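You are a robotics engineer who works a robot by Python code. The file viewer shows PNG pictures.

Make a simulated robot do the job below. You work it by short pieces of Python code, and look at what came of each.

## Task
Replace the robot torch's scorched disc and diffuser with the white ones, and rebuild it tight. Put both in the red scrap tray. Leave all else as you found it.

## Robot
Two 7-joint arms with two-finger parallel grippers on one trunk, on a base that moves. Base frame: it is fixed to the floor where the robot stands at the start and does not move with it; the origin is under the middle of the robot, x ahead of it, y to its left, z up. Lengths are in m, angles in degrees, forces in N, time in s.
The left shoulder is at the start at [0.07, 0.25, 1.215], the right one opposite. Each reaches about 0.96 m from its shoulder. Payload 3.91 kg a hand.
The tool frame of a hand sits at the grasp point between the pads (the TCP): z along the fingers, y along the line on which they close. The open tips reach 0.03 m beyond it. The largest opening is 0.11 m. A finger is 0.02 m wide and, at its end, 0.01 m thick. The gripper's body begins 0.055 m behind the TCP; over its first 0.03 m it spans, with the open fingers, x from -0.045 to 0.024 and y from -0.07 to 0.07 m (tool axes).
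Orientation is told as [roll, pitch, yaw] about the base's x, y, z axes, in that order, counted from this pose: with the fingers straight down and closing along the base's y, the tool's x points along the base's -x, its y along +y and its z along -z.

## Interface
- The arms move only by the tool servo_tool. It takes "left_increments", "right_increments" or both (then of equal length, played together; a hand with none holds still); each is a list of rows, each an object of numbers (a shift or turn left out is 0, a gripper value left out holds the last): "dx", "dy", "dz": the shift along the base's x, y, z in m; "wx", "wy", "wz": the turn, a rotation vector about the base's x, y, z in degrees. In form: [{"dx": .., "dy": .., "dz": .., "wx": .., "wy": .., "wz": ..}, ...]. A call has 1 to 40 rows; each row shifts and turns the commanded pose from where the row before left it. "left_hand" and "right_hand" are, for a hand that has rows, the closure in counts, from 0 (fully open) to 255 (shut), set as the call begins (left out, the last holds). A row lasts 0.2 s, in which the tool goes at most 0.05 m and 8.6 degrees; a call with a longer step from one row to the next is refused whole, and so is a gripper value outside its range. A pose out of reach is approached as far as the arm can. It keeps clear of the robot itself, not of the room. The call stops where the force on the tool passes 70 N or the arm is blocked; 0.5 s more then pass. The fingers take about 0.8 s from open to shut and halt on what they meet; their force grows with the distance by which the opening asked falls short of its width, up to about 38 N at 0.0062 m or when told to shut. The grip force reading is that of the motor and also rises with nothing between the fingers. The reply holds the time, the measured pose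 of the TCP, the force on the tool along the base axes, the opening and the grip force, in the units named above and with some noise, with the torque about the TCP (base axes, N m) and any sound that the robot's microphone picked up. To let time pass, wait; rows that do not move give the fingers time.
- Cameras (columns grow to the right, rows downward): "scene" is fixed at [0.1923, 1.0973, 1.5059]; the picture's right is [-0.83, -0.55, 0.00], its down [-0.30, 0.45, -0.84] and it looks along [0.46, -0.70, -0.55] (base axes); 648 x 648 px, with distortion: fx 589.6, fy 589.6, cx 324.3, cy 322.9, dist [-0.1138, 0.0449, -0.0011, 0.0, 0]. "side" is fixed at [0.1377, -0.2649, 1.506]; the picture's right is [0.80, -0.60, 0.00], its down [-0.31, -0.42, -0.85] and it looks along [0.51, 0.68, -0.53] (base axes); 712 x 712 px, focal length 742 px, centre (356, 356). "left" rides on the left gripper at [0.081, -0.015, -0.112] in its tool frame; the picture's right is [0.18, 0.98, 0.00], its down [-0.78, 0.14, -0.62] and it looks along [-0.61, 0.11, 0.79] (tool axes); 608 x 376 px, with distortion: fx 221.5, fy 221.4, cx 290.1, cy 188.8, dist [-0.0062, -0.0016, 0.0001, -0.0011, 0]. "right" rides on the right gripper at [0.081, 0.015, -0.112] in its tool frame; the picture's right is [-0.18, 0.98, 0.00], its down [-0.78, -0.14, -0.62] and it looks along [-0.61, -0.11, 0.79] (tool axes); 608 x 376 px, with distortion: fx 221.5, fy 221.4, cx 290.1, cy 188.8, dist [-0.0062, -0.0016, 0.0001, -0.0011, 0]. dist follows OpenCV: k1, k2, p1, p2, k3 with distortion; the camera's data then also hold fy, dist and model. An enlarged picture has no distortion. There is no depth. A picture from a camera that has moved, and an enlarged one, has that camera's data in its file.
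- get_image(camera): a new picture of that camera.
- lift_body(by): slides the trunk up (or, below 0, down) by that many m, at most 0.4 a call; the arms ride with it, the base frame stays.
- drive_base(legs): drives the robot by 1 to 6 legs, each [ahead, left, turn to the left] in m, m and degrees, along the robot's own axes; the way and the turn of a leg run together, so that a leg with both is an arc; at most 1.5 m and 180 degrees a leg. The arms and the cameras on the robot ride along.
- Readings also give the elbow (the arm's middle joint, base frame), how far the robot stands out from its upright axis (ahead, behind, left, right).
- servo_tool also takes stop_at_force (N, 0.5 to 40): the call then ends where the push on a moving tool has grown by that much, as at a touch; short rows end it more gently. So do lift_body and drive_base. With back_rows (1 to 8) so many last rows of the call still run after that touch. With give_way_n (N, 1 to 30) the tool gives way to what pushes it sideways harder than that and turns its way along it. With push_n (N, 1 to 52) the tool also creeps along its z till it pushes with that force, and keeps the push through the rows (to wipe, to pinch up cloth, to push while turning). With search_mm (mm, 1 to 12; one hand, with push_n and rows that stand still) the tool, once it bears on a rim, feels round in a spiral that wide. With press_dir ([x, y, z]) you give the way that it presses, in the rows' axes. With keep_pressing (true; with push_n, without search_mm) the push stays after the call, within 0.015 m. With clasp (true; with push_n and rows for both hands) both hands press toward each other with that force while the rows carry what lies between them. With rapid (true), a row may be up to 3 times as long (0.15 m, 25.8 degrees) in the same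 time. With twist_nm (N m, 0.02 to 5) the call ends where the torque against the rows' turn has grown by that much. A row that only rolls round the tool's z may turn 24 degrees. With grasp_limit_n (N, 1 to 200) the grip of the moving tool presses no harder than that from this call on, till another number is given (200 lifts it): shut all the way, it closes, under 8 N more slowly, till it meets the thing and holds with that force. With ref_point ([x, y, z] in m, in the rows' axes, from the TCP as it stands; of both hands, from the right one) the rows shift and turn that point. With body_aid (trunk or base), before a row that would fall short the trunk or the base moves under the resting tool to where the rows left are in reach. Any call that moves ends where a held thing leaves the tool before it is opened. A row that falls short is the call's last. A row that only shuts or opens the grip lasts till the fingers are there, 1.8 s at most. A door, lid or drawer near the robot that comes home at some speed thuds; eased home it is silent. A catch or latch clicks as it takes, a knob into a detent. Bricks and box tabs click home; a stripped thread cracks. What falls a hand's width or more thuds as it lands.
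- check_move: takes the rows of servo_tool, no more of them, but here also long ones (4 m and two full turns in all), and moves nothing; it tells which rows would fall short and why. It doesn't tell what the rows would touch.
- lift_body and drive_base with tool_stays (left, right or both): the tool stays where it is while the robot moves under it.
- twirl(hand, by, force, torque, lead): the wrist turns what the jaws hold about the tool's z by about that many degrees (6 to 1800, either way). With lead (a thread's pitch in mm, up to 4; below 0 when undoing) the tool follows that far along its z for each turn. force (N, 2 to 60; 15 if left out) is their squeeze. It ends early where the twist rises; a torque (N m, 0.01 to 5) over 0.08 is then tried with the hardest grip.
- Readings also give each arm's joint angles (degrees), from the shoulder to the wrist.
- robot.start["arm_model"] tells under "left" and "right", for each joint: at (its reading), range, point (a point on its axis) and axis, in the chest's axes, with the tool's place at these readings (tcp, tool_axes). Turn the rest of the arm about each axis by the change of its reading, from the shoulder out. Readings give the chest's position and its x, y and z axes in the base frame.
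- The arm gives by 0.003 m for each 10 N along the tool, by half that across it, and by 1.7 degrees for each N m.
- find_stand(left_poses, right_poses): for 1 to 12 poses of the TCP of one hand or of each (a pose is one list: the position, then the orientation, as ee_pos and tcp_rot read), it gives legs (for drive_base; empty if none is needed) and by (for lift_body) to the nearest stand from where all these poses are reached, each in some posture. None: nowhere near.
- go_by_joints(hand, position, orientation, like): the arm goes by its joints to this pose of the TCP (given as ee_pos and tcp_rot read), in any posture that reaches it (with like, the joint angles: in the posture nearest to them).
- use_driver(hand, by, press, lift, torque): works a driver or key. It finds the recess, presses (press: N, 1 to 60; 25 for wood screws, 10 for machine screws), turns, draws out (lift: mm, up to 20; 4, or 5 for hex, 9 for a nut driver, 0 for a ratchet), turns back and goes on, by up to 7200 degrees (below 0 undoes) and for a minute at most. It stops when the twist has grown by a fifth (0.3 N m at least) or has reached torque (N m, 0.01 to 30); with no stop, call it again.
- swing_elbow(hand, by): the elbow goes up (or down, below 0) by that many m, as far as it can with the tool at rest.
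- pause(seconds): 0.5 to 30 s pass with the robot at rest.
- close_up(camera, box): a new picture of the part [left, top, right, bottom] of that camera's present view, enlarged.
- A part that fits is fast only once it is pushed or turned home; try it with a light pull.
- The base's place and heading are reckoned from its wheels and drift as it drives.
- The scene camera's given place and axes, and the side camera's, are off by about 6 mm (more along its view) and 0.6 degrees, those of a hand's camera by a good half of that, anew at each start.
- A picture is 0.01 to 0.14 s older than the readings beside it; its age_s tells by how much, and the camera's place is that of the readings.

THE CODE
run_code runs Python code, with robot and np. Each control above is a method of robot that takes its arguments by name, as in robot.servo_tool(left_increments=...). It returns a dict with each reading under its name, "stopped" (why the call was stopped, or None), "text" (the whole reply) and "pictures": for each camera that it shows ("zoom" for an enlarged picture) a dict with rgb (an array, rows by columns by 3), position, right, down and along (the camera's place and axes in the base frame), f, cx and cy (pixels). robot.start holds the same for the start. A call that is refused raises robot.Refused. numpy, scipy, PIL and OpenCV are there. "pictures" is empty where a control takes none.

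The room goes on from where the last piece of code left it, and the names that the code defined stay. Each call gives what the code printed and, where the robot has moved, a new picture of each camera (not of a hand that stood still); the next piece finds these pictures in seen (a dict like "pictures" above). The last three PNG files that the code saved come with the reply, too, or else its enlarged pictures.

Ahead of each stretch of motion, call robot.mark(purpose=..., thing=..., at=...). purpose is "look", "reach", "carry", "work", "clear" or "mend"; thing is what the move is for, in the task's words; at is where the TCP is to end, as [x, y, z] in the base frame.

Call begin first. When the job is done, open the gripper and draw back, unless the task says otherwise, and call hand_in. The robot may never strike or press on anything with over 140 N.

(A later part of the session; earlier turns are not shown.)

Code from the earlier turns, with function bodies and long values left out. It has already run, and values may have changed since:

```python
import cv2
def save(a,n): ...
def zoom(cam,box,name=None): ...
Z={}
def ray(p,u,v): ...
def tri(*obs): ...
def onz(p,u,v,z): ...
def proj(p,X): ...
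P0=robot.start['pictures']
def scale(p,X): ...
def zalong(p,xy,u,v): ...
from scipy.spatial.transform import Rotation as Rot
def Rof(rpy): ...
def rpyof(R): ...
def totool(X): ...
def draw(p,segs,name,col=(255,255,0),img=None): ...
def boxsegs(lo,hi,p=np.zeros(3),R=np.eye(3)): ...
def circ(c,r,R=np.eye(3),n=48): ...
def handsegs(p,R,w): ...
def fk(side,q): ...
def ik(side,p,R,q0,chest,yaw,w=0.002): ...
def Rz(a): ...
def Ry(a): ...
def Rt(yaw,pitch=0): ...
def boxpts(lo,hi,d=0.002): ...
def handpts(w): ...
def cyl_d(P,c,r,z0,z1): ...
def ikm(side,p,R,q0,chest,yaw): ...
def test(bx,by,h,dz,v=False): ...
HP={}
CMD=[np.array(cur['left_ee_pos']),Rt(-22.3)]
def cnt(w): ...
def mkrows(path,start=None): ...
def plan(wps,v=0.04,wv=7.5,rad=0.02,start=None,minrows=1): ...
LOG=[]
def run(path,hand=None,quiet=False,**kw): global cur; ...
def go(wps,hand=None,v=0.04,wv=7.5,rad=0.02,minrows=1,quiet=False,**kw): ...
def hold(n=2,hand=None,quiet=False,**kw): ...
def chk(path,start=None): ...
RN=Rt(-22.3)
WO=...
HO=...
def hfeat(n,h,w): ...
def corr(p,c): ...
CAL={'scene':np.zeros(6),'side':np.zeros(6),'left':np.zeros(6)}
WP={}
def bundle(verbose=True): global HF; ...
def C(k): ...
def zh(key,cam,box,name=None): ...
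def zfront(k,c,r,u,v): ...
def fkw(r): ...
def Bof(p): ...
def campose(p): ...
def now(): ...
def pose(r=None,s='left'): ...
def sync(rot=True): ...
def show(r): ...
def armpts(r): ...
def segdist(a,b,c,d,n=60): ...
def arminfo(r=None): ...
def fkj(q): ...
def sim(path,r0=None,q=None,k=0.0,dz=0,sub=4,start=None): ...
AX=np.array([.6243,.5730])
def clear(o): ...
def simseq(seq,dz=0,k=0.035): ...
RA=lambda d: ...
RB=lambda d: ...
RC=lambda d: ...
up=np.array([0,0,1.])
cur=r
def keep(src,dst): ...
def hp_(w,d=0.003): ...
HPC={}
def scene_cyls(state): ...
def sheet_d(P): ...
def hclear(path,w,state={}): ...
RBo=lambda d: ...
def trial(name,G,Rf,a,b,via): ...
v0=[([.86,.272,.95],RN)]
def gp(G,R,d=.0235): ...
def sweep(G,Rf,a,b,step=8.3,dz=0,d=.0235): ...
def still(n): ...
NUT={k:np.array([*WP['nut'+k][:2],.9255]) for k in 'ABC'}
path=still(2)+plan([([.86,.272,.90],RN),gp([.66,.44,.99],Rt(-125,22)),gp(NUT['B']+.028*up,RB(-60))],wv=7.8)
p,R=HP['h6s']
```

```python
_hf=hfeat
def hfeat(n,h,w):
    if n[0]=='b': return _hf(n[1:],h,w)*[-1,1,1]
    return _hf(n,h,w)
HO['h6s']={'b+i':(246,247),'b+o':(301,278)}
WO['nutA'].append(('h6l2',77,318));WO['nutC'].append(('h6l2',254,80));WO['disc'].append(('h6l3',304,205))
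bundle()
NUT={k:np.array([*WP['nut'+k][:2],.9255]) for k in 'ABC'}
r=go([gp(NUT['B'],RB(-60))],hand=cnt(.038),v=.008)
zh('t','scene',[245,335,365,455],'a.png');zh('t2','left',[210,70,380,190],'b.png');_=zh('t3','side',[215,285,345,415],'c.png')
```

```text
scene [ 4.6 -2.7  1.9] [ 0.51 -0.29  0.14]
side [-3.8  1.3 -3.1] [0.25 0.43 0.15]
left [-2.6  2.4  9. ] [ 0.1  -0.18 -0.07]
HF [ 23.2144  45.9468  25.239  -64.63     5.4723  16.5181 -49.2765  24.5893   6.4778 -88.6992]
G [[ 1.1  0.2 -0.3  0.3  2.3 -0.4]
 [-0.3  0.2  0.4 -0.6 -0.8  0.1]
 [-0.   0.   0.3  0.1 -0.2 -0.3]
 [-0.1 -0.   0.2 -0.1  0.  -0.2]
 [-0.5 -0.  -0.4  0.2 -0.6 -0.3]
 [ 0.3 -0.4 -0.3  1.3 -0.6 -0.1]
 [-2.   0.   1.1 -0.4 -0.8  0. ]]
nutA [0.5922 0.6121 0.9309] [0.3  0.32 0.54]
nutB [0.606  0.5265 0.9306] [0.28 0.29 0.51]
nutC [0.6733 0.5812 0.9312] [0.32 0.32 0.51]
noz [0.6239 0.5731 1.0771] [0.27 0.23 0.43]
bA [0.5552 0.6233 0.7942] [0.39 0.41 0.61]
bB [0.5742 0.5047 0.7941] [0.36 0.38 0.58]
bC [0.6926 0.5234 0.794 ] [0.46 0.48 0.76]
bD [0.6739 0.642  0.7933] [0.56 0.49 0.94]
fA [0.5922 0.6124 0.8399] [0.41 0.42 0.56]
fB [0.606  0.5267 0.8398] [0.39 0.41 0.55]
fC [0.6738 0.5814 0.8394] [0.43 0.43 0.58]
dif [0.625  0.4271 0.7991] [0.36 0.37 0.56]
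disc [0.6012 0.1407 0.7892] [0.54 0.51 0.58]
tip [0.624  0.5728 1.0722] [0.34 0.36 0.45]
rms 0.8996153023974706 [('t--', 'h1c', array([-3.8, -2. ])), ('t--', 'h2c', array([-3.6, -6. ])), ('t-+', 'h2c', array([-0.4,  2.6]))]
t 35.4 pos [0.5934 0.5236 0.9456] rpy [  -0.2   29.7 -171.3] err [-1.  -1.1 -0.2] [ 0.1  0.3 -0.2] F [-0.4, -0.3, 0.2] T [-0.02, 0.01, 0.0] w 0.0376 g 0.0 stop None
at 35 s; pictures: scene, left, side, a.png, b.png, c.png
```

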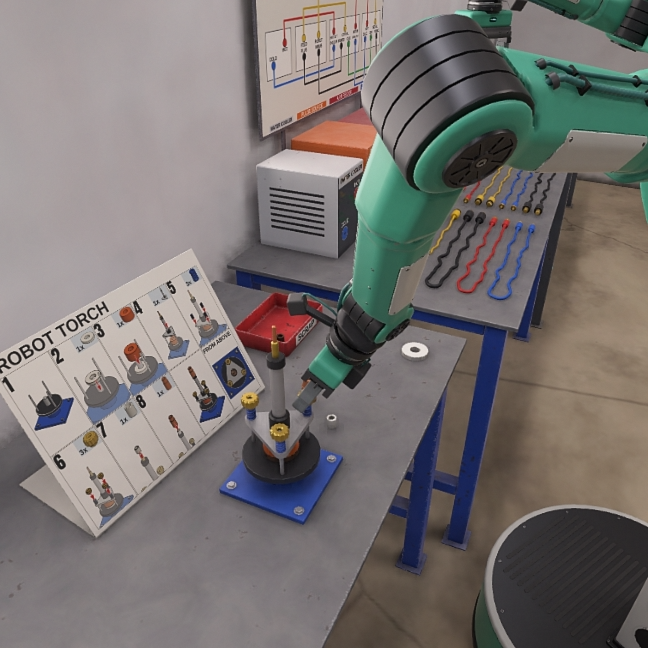

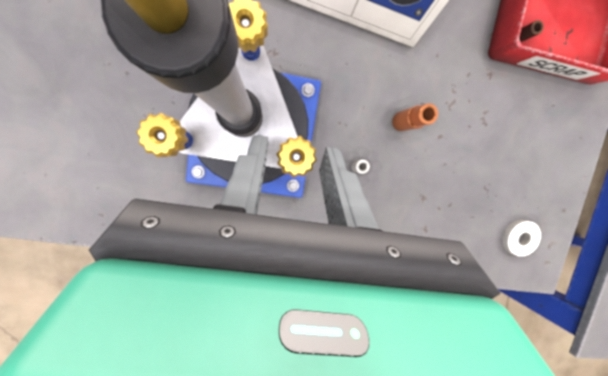

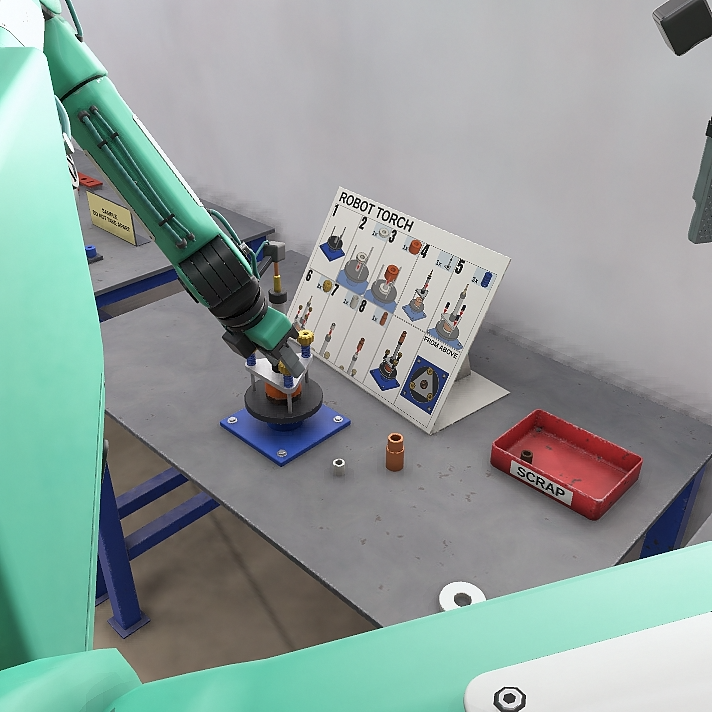

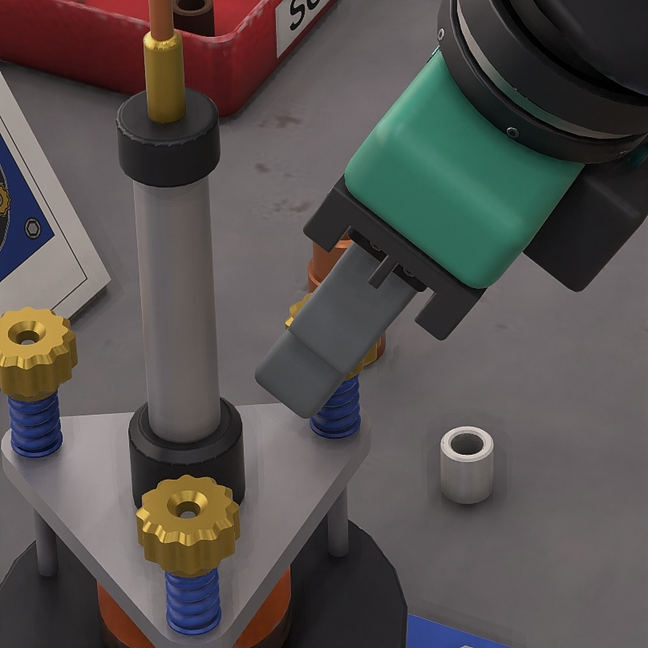

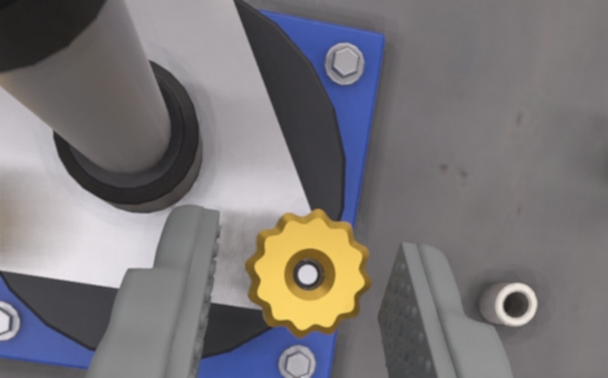

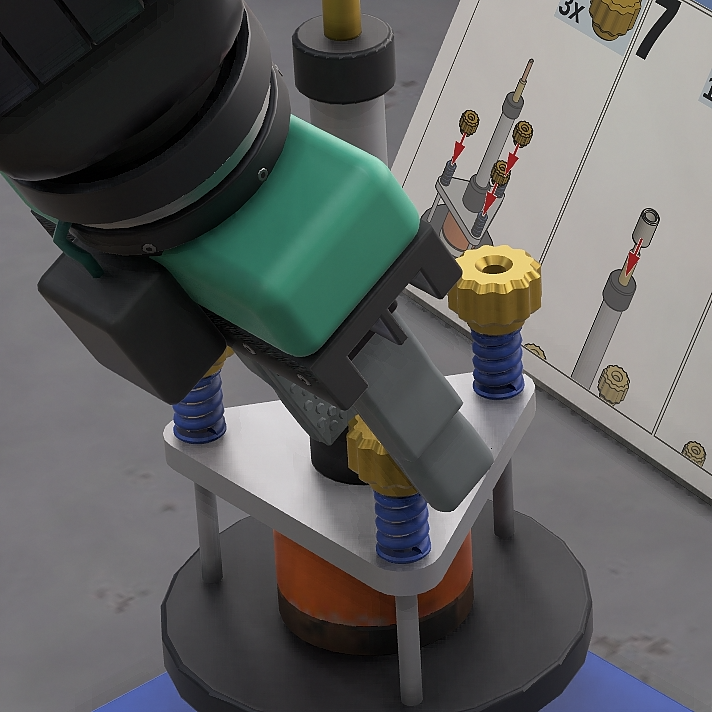

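```python
keep('t2','h7l');print(proj(C('h7l'),WP['nutB']))
CMD[0]=CMD[0]+[-.0007,-.0003,0]
robot.mark(purpose="work",thing="front right thumb nut",at=list(map(float,gp(NUT['B'],RB(60))[0])))
r=run([gp(NUT['B'],RB(-60))]*3,hand=255)
path=sweep(NUT['B'],RB,-60,-30,step=6,dz=.0001);chk(path+mkpath if False else path)
r=run(path,twist_nm=0.8)
zh('t2','left',[210,70,380,190],'b.png');_=zh('t3','side',[215,285,345,415],'c.png')
```

```text
[[301.5918 272.8389]]
t 36.4 pos [0.593  0.5236 0.9475] rpy [   0.    29.8 -171.2] err [-1.4 -1.1  1.6] [-0.1  0.2 -0.2] F [-1.0, -1.3, 1.1] T [-0.08, 0.03, -0.02] w 0.0258 g 38.4 stop None
every row is in reach
t 37.8 pos [0.5971 0.518  0.9471] rpy [   0.1   29.7 -141.7] err [ 0.2 -1.   1.2] [-0.3  0.2 -0.8] F [0.0, -3.9, 1.9] T [-0.01, -0.03, -0.42] w 0.0241 g 37.8 stop None
at 38 s; pictures: scene, left, side, b.png, c.png
```

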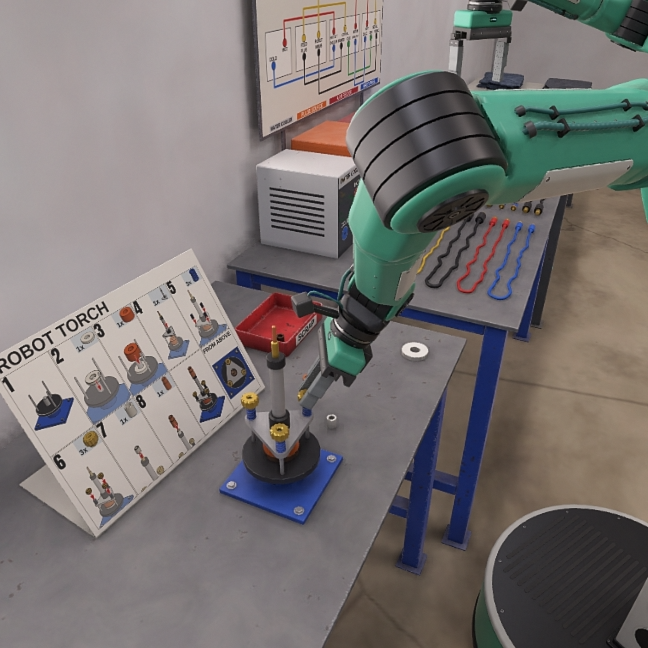

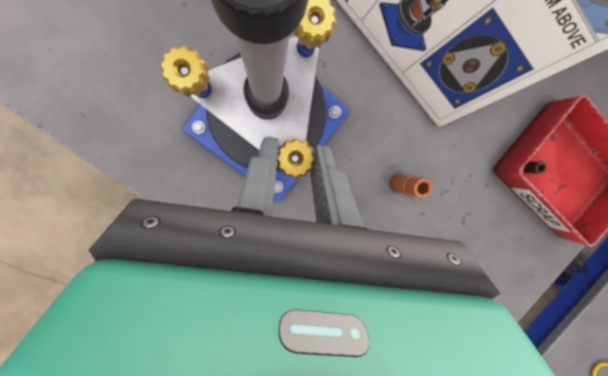

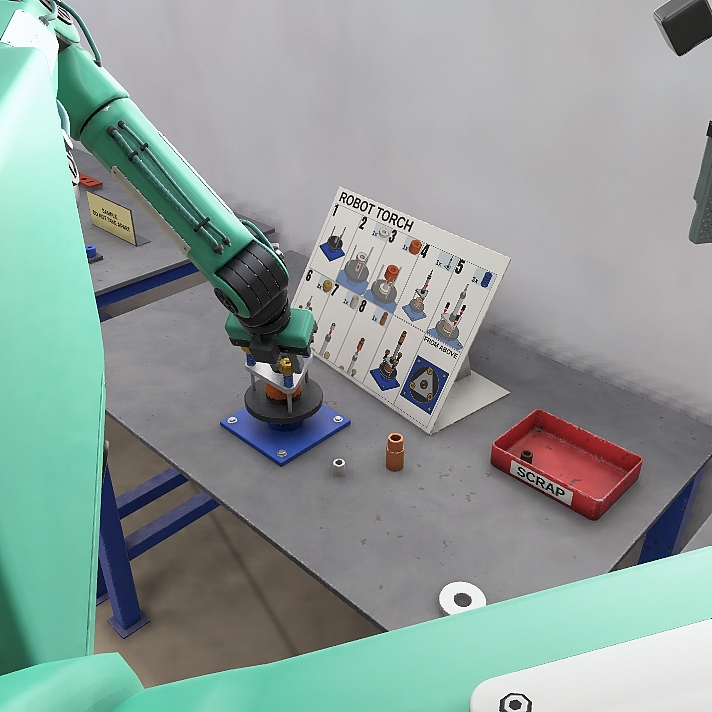

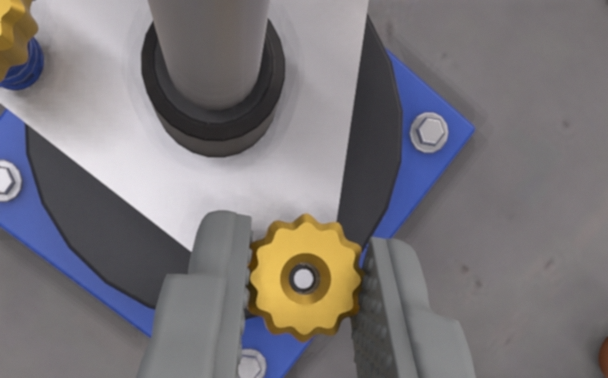

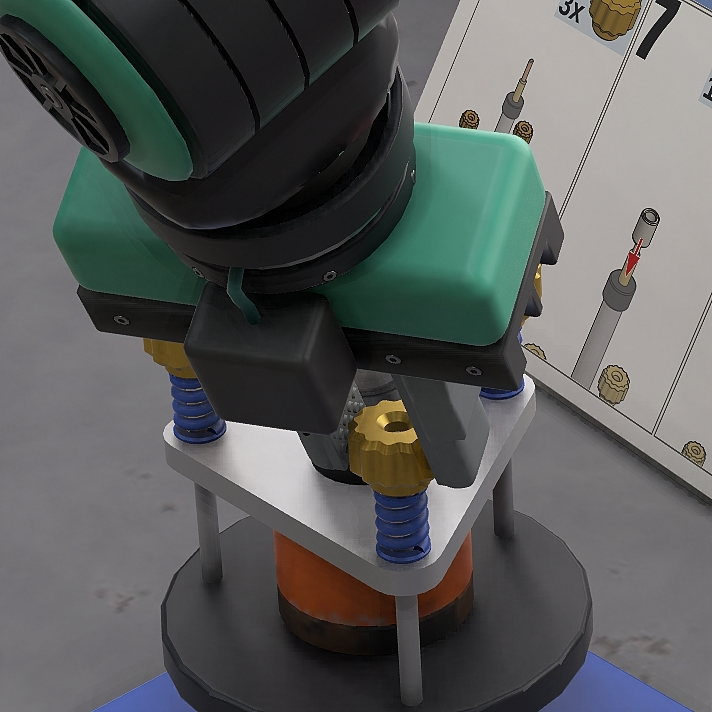

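```python
from scipy.ndimage import map_coordinates
def lobes(k,c,ztop,name=None,rr=(.0118,.0136),search=True):
    p=C(k);im=p['rgb'].astype(float);gold=im[...,0]+im[...,1]-2*im[...,2];lum=im.sum(2)
    t=np.radians(np.arange(0,360,2.));best=None
    for dx in (np.arange(-.002,.0021,.0004) if search else [0]):
      for dy in (np.arange(-.002,.0021,.0004) if search else [0]):
        sig=0
        for r_ in np.linspace(.0110,.0122,3):
            q=proj(p,np.stack([c[0]+dx+r_*np.cos(t),c[1]+dy+r_*np.sin(t),0*t+ztop],1));sig=sig+map_coordinates(gold+lum*.5,[q[:,1],q[:,0]],order=1,mode='nearest')
        f=np.sum((sig-sig.mean())*np.exp(-12j*t))/len(t)
        if best is None or abs(f)>abs(best[0]): best=(f,dx,dy)
    return round(float(-np.degrees(np.angle(best[0]))/12%30),1),round(abs(best[0]),1),np.round(np.array(best[1:])*1000,1)
def topview(k,c,z,half=.018,n=300):
    p=C(k);g=np.linspace(-half,half,n);Y,X=np.meshgrid(-g,-g)
    q=proj(p,np.stack([c[0]+X.ravel(),c[1]+Y.ravel(),0*X.ravel()+z],1))
    return cv2.remap(p['rgb'],q[:,0].reshape(n,n).astype('f'),q[:,1].reshape(n,n).astype('f'),cv2.INTER_CUBIC)
keep('t2','h8l');keep('t3','h8s')
for k in ('h6l','h7l','h8l','h6s','h8s'): print(k,lobes(k,NUT['B'],.9306))
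save(np.hstack([topview(k,NUT['B'],.9306) for k in ('h6l','h7l','h8l')]),'a.png')
save(np.hstack([cv2.resize(Z[k]['rgb'][380:580,320:480],None,fx=3,fy=3,interpolation=cv2.INTER_CUBIC) for k in ('h6s','h8s')]),'b.png')
```

```text
h6l (9.4, np.float64(107.8), array([0. , 0.4]))
h7l (9.0, np.float64(136.8), array([ 0.4, -1.6]))
h8l (16.1, np.float64(112.9), array([ 0.8, -1.2]))
h6s (13.3, np.float64(61.5), array([0.4, 0.4]))
h8s (16.9, np.float64(43.9), array([0.8, 1.2]))
at 38 s; pictures: a.png, b.png
```

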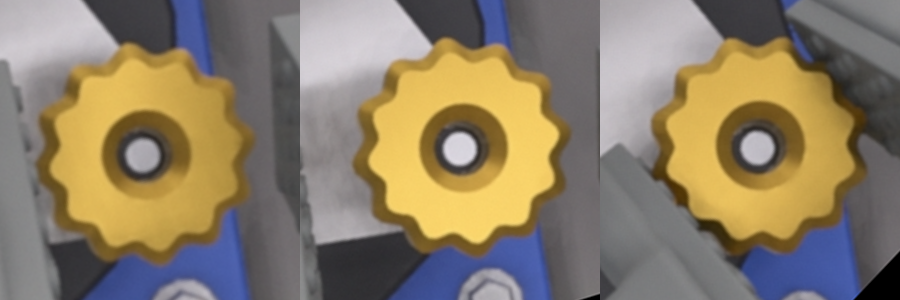

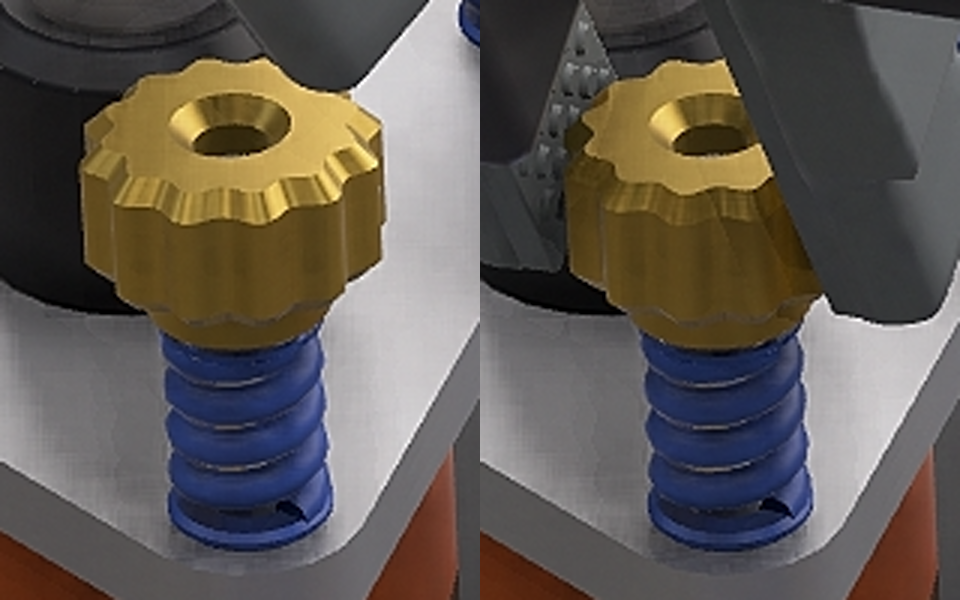

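```python
def cur_d(Rf,guess):
    ds=np.arange(guess-150,guess+150,.1);e=[np.linalg.norm(Rf(d)-CMD[1]) for d in ds];return ds[int(np.argmin(e))]
path=sweep(NUT['B']+up*.0001,RB,-30,60,step=7.5,dz=.0002);chk(path);print(clear(sim(path,k=.035)))
r=run(path,twist_nm=0.5);arminfo()
zh('t2','left',[210,70,380,190],'b.png');_=zh('t3','side',[215,285,345,415],'c.png')
print(lobes('t2',NUT['B'],.9309))
```

```text
every row is in reach
((np.float64(0.048), 'fore', 'neck', 11), 'margin 19', 'err 0.1', 'end q', array([ 23,  81, -51, 102,  71, -95,  -8]), array([0.41, 0.66, 1.27]))
t 40.5 pos [0.6139 0.5171 0.9478] rpy [ -0.2  29.6 -51.2] err [ 0.5 -0.2  1.7] [-0.4 -0.1 -0.1] F [3.5, -0.2, 1.7] T [-0.13, -0.17, -0.05] w 0.0241 g 38.3 stop None
q [27.3, 82.0, -55.3, 102.5, 72.1, -94.4, -6.9] elbow [0.415, 0.6573, 1.2767] chest z 1.3348 forearm-neck 0.113
(17.7, np.float64(65.7), array([ 0.8, -0.8]))
at 40 s; pictures: scene, left, side, b.png, c.png
```

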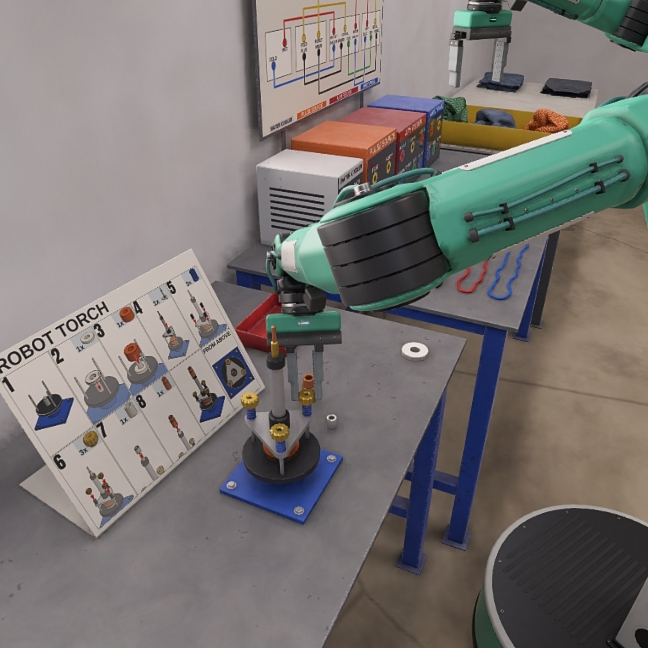

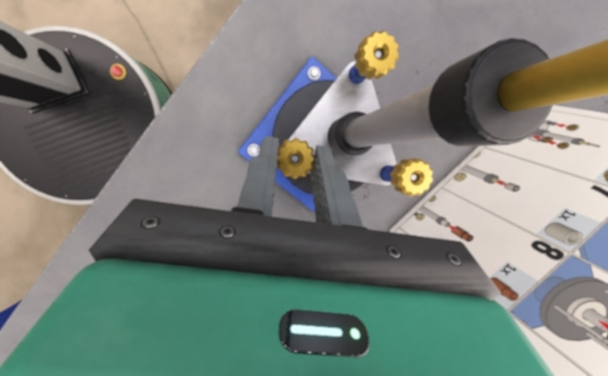

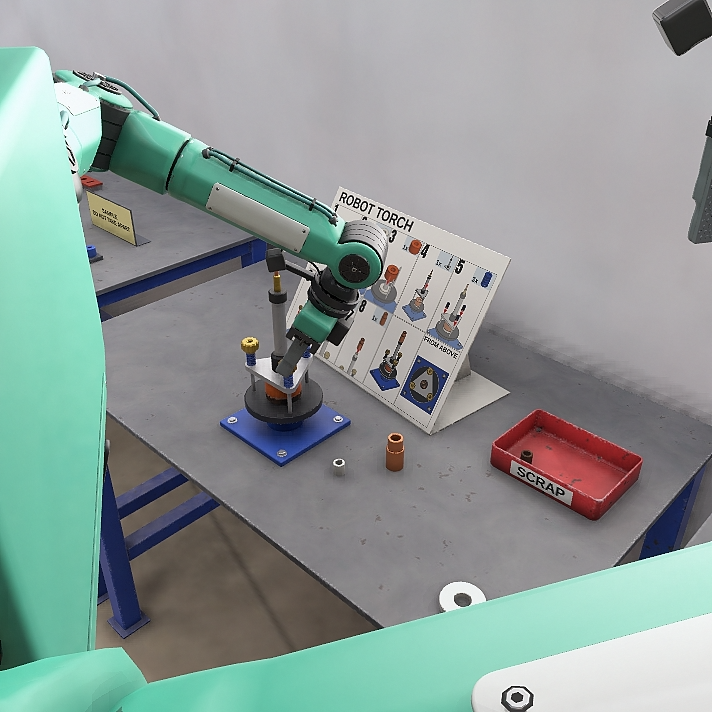

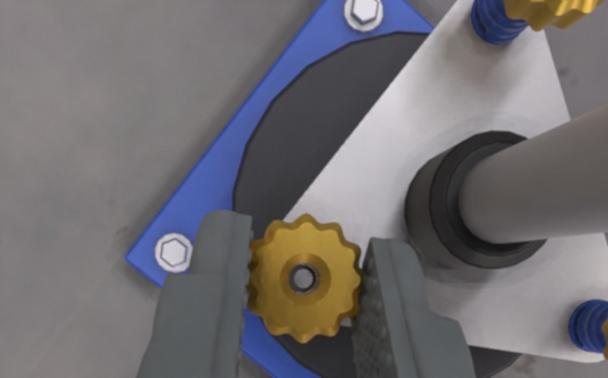

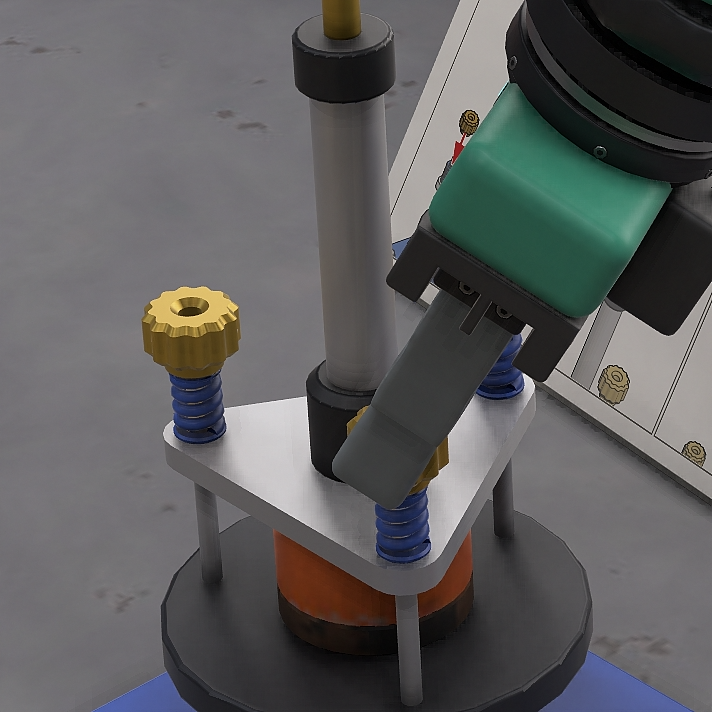

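```python
keep('t3','h9s')
def back(G,Rf,a,b,w=.037,quiet=True):
    return run(still(2)+sweep(G,Rf,a,b),hand=cnt(w),quiet=quiet)
def stroke(G,Rf,a,b,dz,**kw):
    return run(still(2)+sweep(G,Rf,a,b,dz=dz),hand=255,**kw)
GB=NUT['B']+up*.0003
CMD[0]=CMD[0]+[0,0,.001]   # the hand rides about 1 mm above its aim
r=back(GB,RB,60,-60,quiet=False);arminfo()
zh('t2','left',[210,70,380,190],'a.png');_=zh('t3','side',[215,285,345,415]);keep('t3','h10s')
r=stroke(GB,RB,-60,60,.0005,twist_nm=.5);arminfo()
_=zh('t3','side',[215,285,345,415]);keep('t3','h11s');zh('t2','left',[210,70,380,190],'c.png')
save(np.hstack([cv2.resize(Z[k]['rgb'][380:580,335:465],None,fx=2.5,fy=2.5,interpolation=cv2.INTER_CUBIC) for k in ('h6s','h9s','h10s','h11s')]),'b.png')
```

```text
t 44.5 pos [0.5937 0.5234 0.9456] rpy [   0.2   29.6 -171.1] err [-0.7 -1.2 -0.6] [-0.2  0.4 -0.2] F [0.0, -0.2, -0.3] T [0.01, 0.0, -0.02] w 0.0372 g 0.0 stop None
q [17.7, 103.6, -73.3, 122.4, 14.8, -34.8, -72.7] elbow [0.3605, 0.6782, 1.4101] chest z 1.3371 forearm-neck 0.145
t 48.7 pos [0.6142 0.5163 0.9471] rpy [ -0.4  29.8 -51.1] err [ 0.7 -1.1  0.4] [-0.4  0.1  0.1] F [1.2, -1.2, 0.1] T [0.04, -0.05, -0.06] w 0.0255 g 38.2 stop None
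q [27.7, 81.9, -56.1, 102.2, 72.1, -94.0, -6.8] elbow [0.4149, 0.6532, 1.2769] chest z 1.3358 forearm-neck 0.112
at 49 s; pictures: scene, side, a.png, c.png, b.png
```

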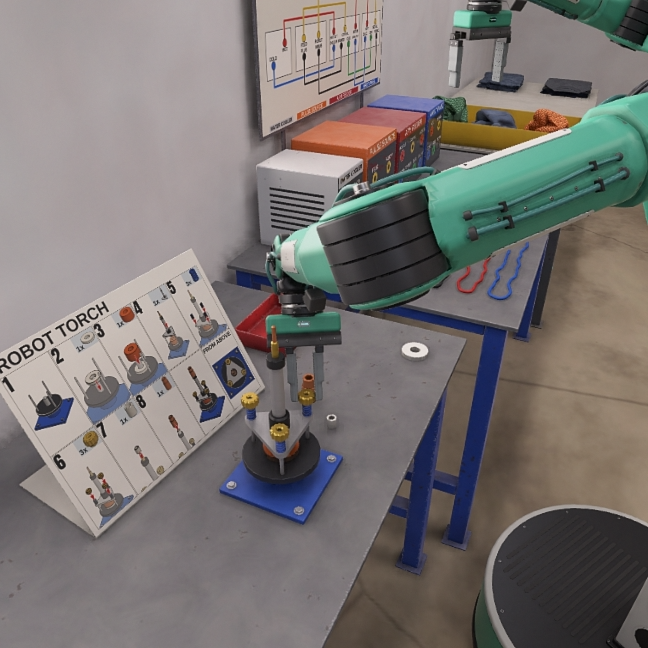

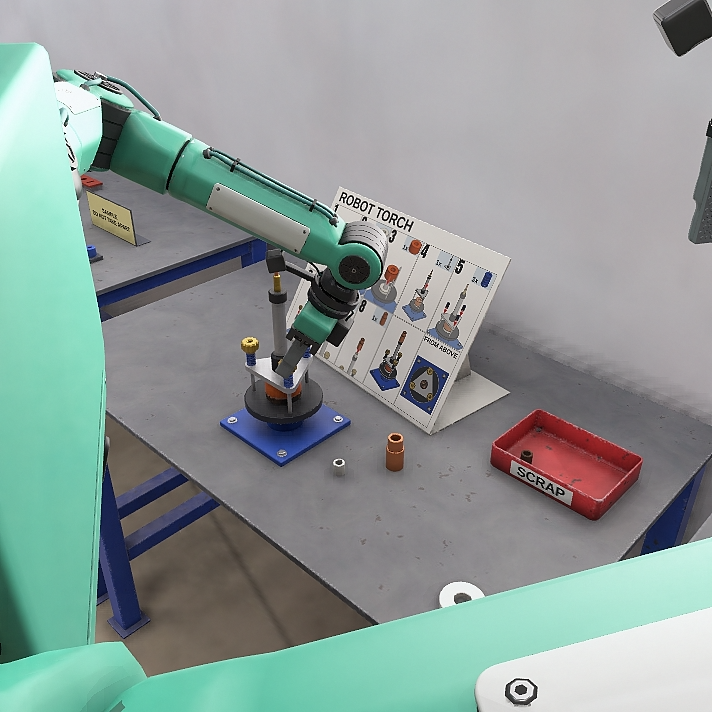

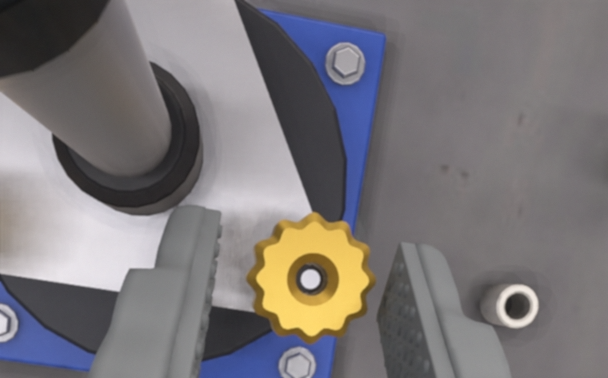

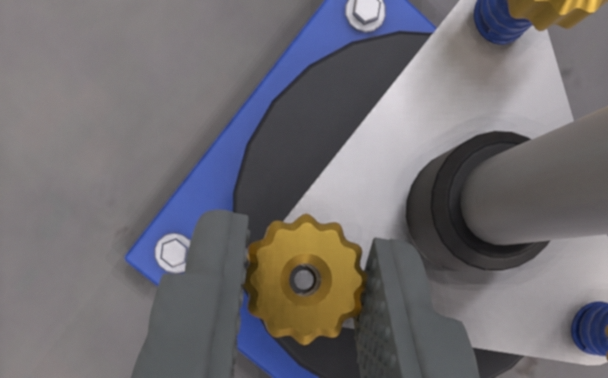

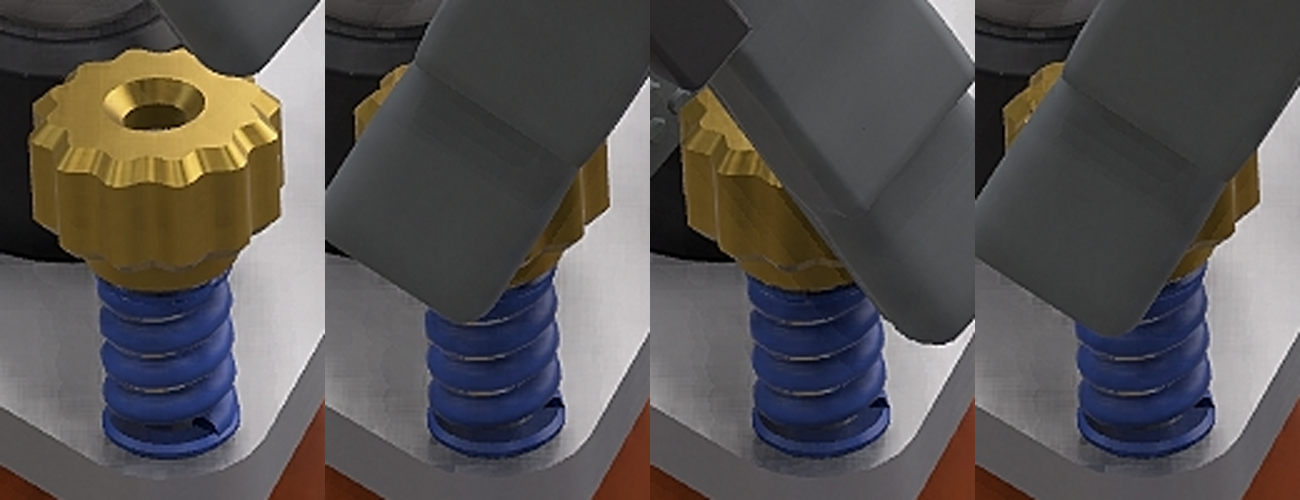

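```python
def nutpic(box=[215,285,345,415],cam='side'):
    zh('t3',cam,box);return Z['t3']['rgb']
TURN={'A':0,'B':217,'C':0};PITCH=.001
def undo(k,Rf,a,b,n,bias=.002,crop=(slice(360,580),slice(335,465)),box=[215,285,345,415],cam='side',first_back=True):
    ims=[]
    for i in range(n):
        G=NUT[k]+up*PITCH*TURN[k]/360
        if i or first_back: back(G,Rf,b,a)
        r=run(still(2)+sweep(G,Rf,a,b,dz=PITCH*(b-a)/360+bias)+[gp(G+up*(PITCH*(b-a)/360+bias),Rf(b))]*2,hand=255,twist_nm=.6)
        TURN[k]+=b-a;print('   turned',TURN[k],'elbow z',r['left_elbow'][2],'q',r['left_joint angles'])
        ims.append(cv2.resize(nutpic(box,cam)[crop],None,fx=2.5,fy=2.5,interpolation=cv2.INTER_CUBIC))
        if r['stopped'] or r['left_contact_force'][2]>-1.8 or 'heard' in r['text']: break
    save(np.hstack(ims),'b.png')
undo('B',RB,-60,60,3)
```

```text
t 57.6 pos [0.613  0.517  0.9453] rpy [ -0.4  29.8 -51.3] err [-0.4 -0.3 -3.5] [-0.3  0.1 -0.1] F [-1.5, -2.0, -6.8] T [-0.16, 0.07, 0.01] w 0.0258 g 37.7 stop None
   turned 337 elbow z 1.274 q [26.9, 82.0, -55.1, 102.5, 72.0, -94.2, -6.9]
t 66.3 pos [0.6135 0.5179 0.9462] rpy [ -0.4  29.6 -51.2] err [ 0.1  0.6 -2.9] [-0.5  0.  -0. ] F [-3.4, -3.2, -8.6] T [-0.12, 0.07, 0.0] w 0.0244 g 38.0 stop None
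   turned 457 elbow z 1.276 q [27.2, 82.3, -55.3, 102.6, 72.3, -94.1, -6.9]
t 75.0 pos [0.6138 0.5172 0.9485] rpy [ -0.5  29.7 -51. ] err [ 0.4 -0.2 -1. ] [-0.5  0.1  0.2] F [-2.8, -2.0, -9.3] T [-0.13, 0.08, 0.02] w 0.0256 g 38.1 stop None
   turned 577 elbow z 1.2765 q [27.7, 82.4, -55.6, 102.7, 72.6, -94.3, -6.8]
at 75 s; pictures: scene, side, b.png
```

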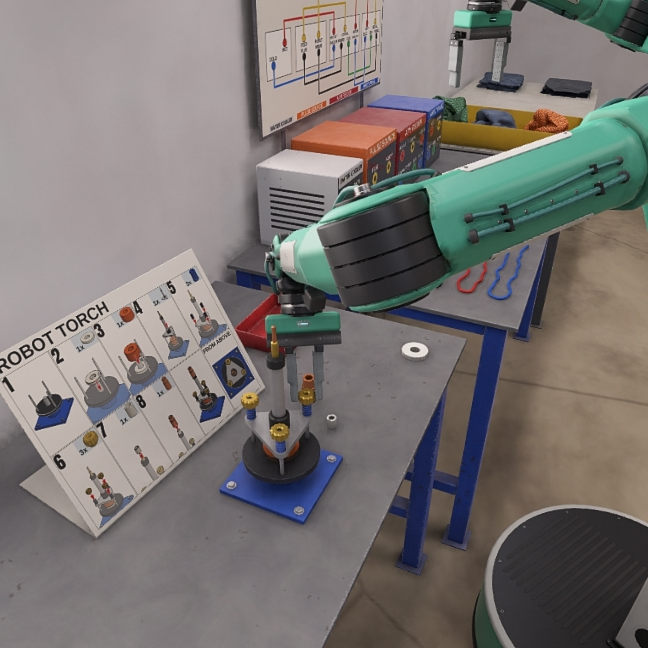

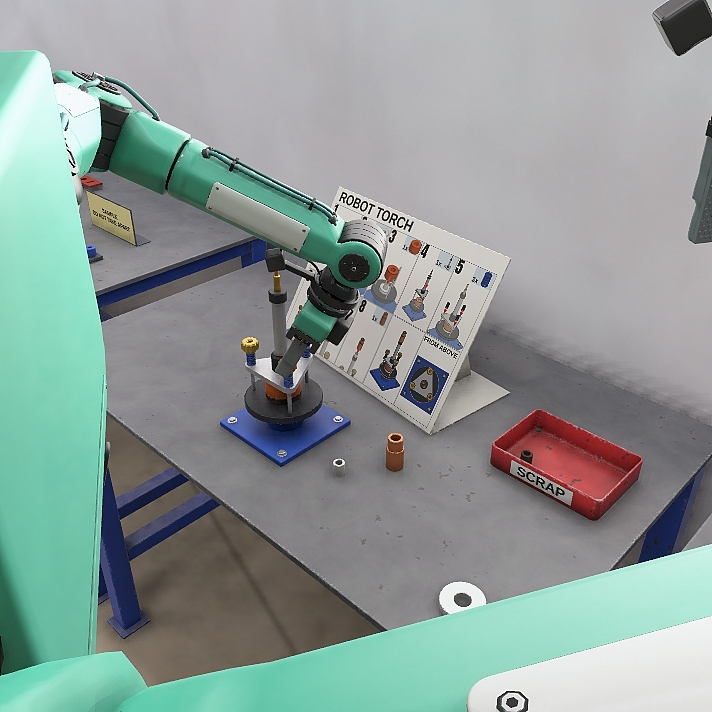

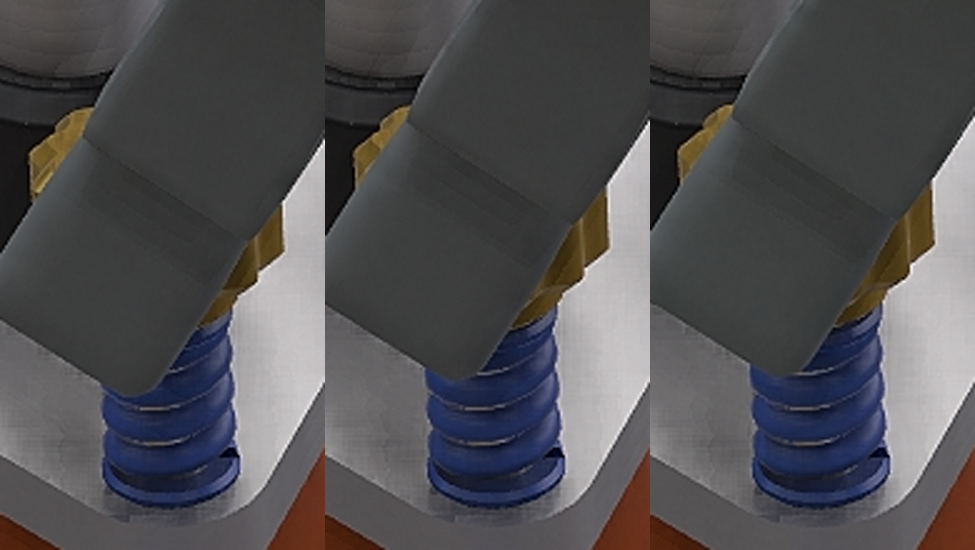

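```python
undo('B',RB,-60,60,5,bias=.0013)
```

```text
t 84.3 pos [0.6125 0.5177 0.9496] rpy [ -0.5  29.7 -51.3] err [-0.9  0.3  0.5] [-0.5  0.2 -0. ] F [-0.5, -3.1, -2.7] T [-0.08, -0.09, 0.0] w 0.0258 g 38.0 stop None
   turned 697 elbow z 1.2751 q [25.8, 82.5, -53.1, 103.0, 72.5, -94.9, -7.3]
t 92.9 pos [0.614  0.5166 0.949 ] rpy [ -0.4  29.6 -51.4] err [ 0.6 -0.7 -0.4] [-0.5 -0.  -0.3] F [0.1, -5.5, -4.3] T [-0.13, -0.18, 0.01] w 0.0242 g 38.0 stop None
   turned 817 elbow z 1.2759 q [25.0, 82.2, -52.4, 102.9, 72.0, -94.8, -7.2]
t 102.0 pos [0.6133 0.5175 0.9489] rpy [ -0.4  29.7 -51.4] err [-0.1  0.2 -0.9] [-0.5  0.  -0.2] F [2.0, -2.4, -2.7] T [-0.04, -0.03, -0.04] w 0.0256 g 37.7 stop None
   turned 937 elbow z 1.2747 q [24.5, 82.0, -52.1, 102.8, 71.9, -94.9, -7.1]
t 111.1 pos [0.6139 0.5157 0.9493] rpy [ -0.5  29.7 -51.4] err [ 0.5 -1.6 -0.8] [-0.5  0.1 -0.2] F [1.1, -3.5, -0.7] T [-0.14, -0.12, 0.05] w 0.0254 g 38.0 stop None
   turned 1057 elbow z 1.2742 q [24.4, 81.7, -51.9, 102.5, 71.7, -94.9, -7.3]
at 111 s; pictures: scene, side, b.png
```

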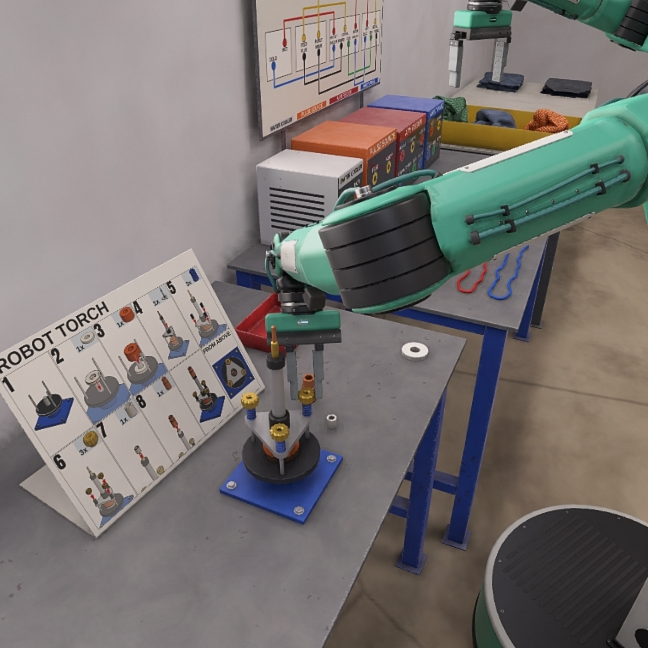

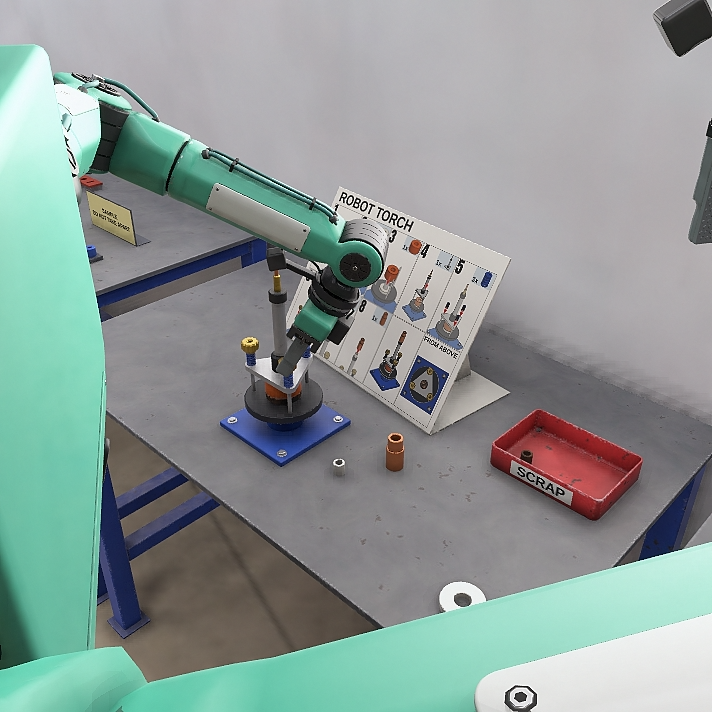

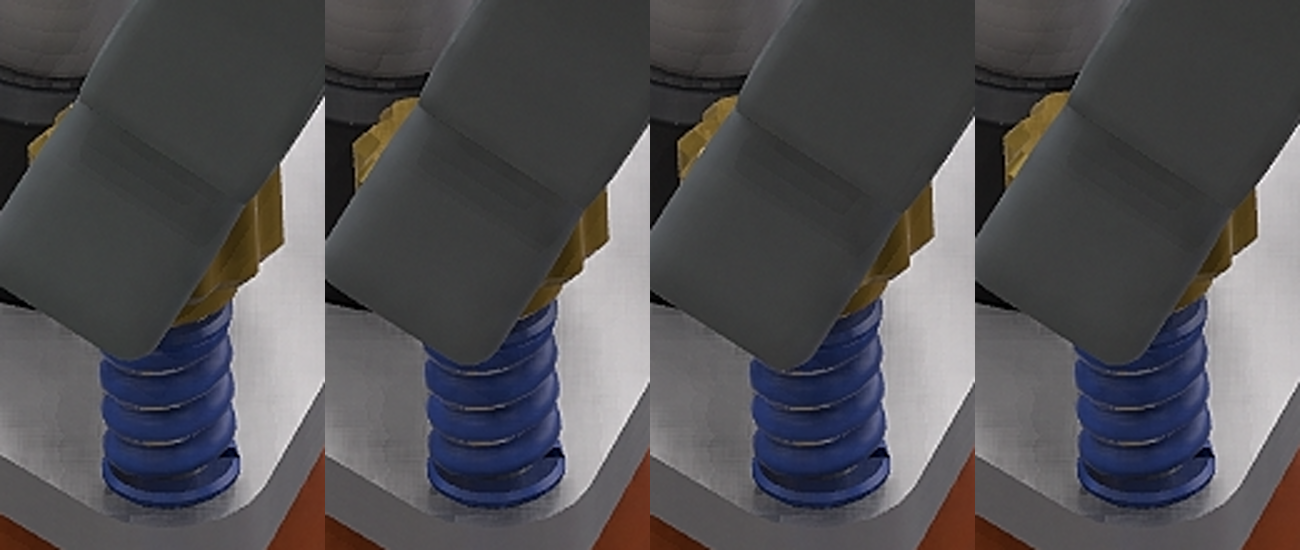

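```python
c0=CMD[0].copy()
r=go([(CMD[0]+up*.006,CMD[1])],v=.002,stop_at_force=6)
zh('t2','left',[210,70,380,190],'a.png');_=zh('t3','side',[215,285,345,415],'c.png')
```

```text
t 112.3 pos [0.6137 0.5161 0.9481] rpy [ -0.4  29.6 -51.4] err [ 0.3 -1.2 -8. ] [-0.6  0.  -0.2] F [-1.1, -3.1, -0.1] T [0.03, -0.08, 0.02] w 0.0254 g 38.1 stop stopped in row 3 (left hand): the force on the tool changed by as much as was asked; the commanded pose now lies on the row's line, as far along as the tool got
    ["stopped in row 3 (left hand): the force on the tool changed by as much as was asked; the commanded pose now lies on the row's line, as far along as the tool got"]
at 112 s; pictures: scene, side, a.png, c.png
```

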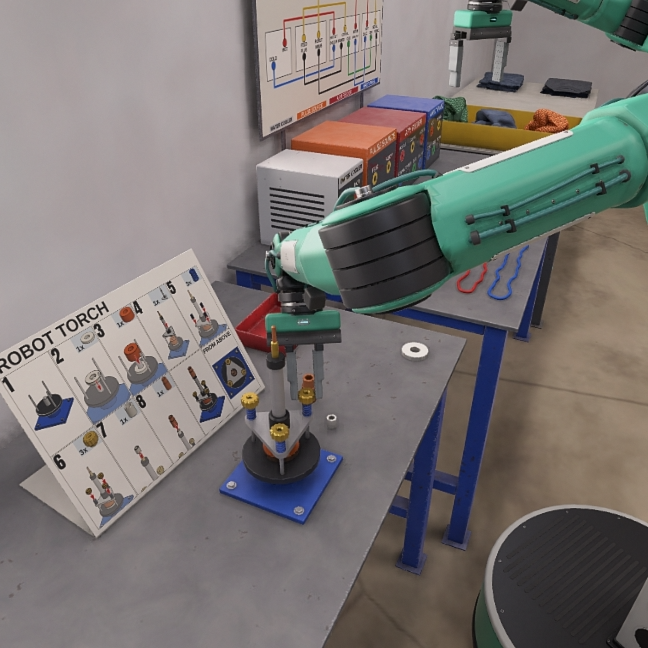

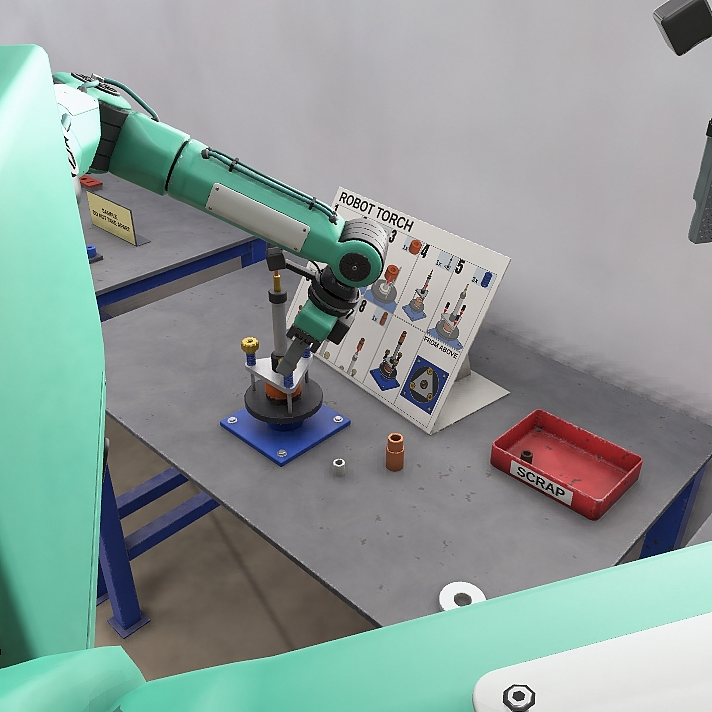

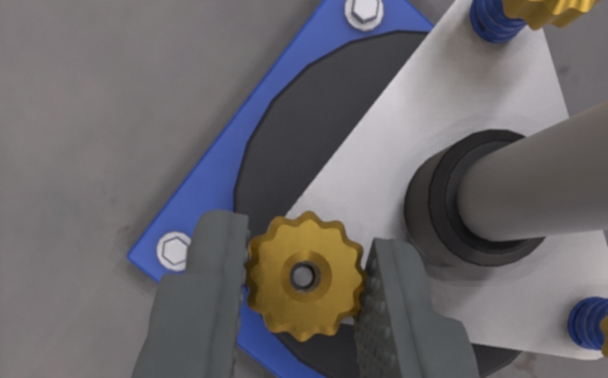

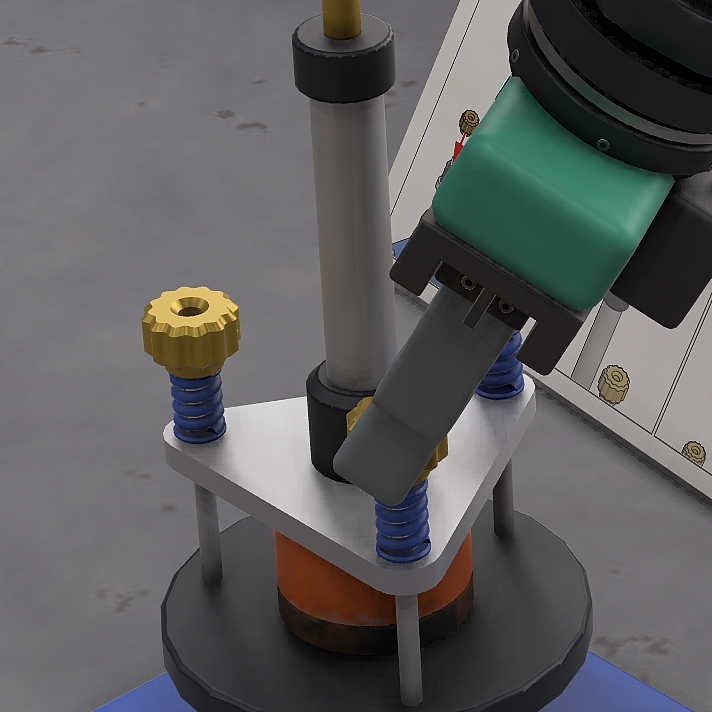

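```python
CMD[0]=c0.copy();CMD[1]=RB(60)
def meas(r):
    p,R=now();return (p+np.array(r['left_ee_pos']))/2,Rot.from_matrix([R,Rof(r['left_tcp_rot'])]).mean().as_matrix()
ERR=[]
def show(r):
    p,R=meas(r)
    print('t',r['t'],'pos',p,'rpy',np.round(rpyof(R),1),'err',np.round((p-CMD[0])*1000,1),np.round(Rot.from_matrix(R@CMD[1].T).as_rotvec(degrees=True),1),'F',r['left_contact_force'],'T',r['left_ft_torque'],'w',r['left_gripper_width'],'g',r['left_finger_force'])
    ex=[l for l in r['text'].split('\n') if not l.startswith(('t:','left_','right_','trunk travel','robot x','stands out','chest ','left joints allow'))]
    if ex: print('   ',ex)
def run(path,hand=None,quiet=False,**kw):
    global cur
    while path:
        part,path=path[:40],path[40:]
        a=dict(left_increments=mkrows(part),**kw);st=(CMD[0].copy(),CMD[1].copy())
        if hand is not None: a['left_hand']=hand
        r=robot.servo_tool(**a);cur=r
        CMD[:]=[part[-1][0].copy(),part[-1][1].copy()]
        p,R=meas(r)
        if r['stopped']:
            W=[st]+part;best=None
            for (a0,A0),(a1,A1) in zip(W,W[1:]):
                w=Rot.from_matrix(A1@A0.T).as_rotvec()
                for s in np.linspace(0,1,41):
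                    q=a0+(a1-a0)*s;Q=Rot.from_rotvec(w*s).as_matrix()@A0
                    e=np.linalg.norm(q-p)**2+(.3*Rot.from_matrix(Q@R.T).magnitude())**2
                    if best is None or e<best[0]: best=(e,q,Q)
            CMD[:]=best[1:]
        LOG.append((CMD[0].copy(),CMD[1].copy(),{k:v for k,v in r.items() if k!='pictures'}))
        ERR.append((p-CMD[0],np.array(r['left_contact_force']),bool(r['stopped'])))
        if not quiet or r['stopped']: show(r)
        if r['stopped']: break
    return r
undo('B',RB,-60,60,5,bias=.0022)
```

```text
t 120.6 pos [0.6132 0.5175 0.9507] rpy [ -0.2  29.7 -51.3] err [-0.2  0.1 -0.6] [-0.3 -0.  -0.2] F [1.4, -0.3, -1.0] T [-0.06, -0.06, 0.02] w 0.024 g 37.7
   turned 1177 elbow z 1.2788 q [23.2, 81.9, -50.8, 102.7, 71.6, -94.7, -7.3]
at 121 s; pictures: scene, side, b.png
```

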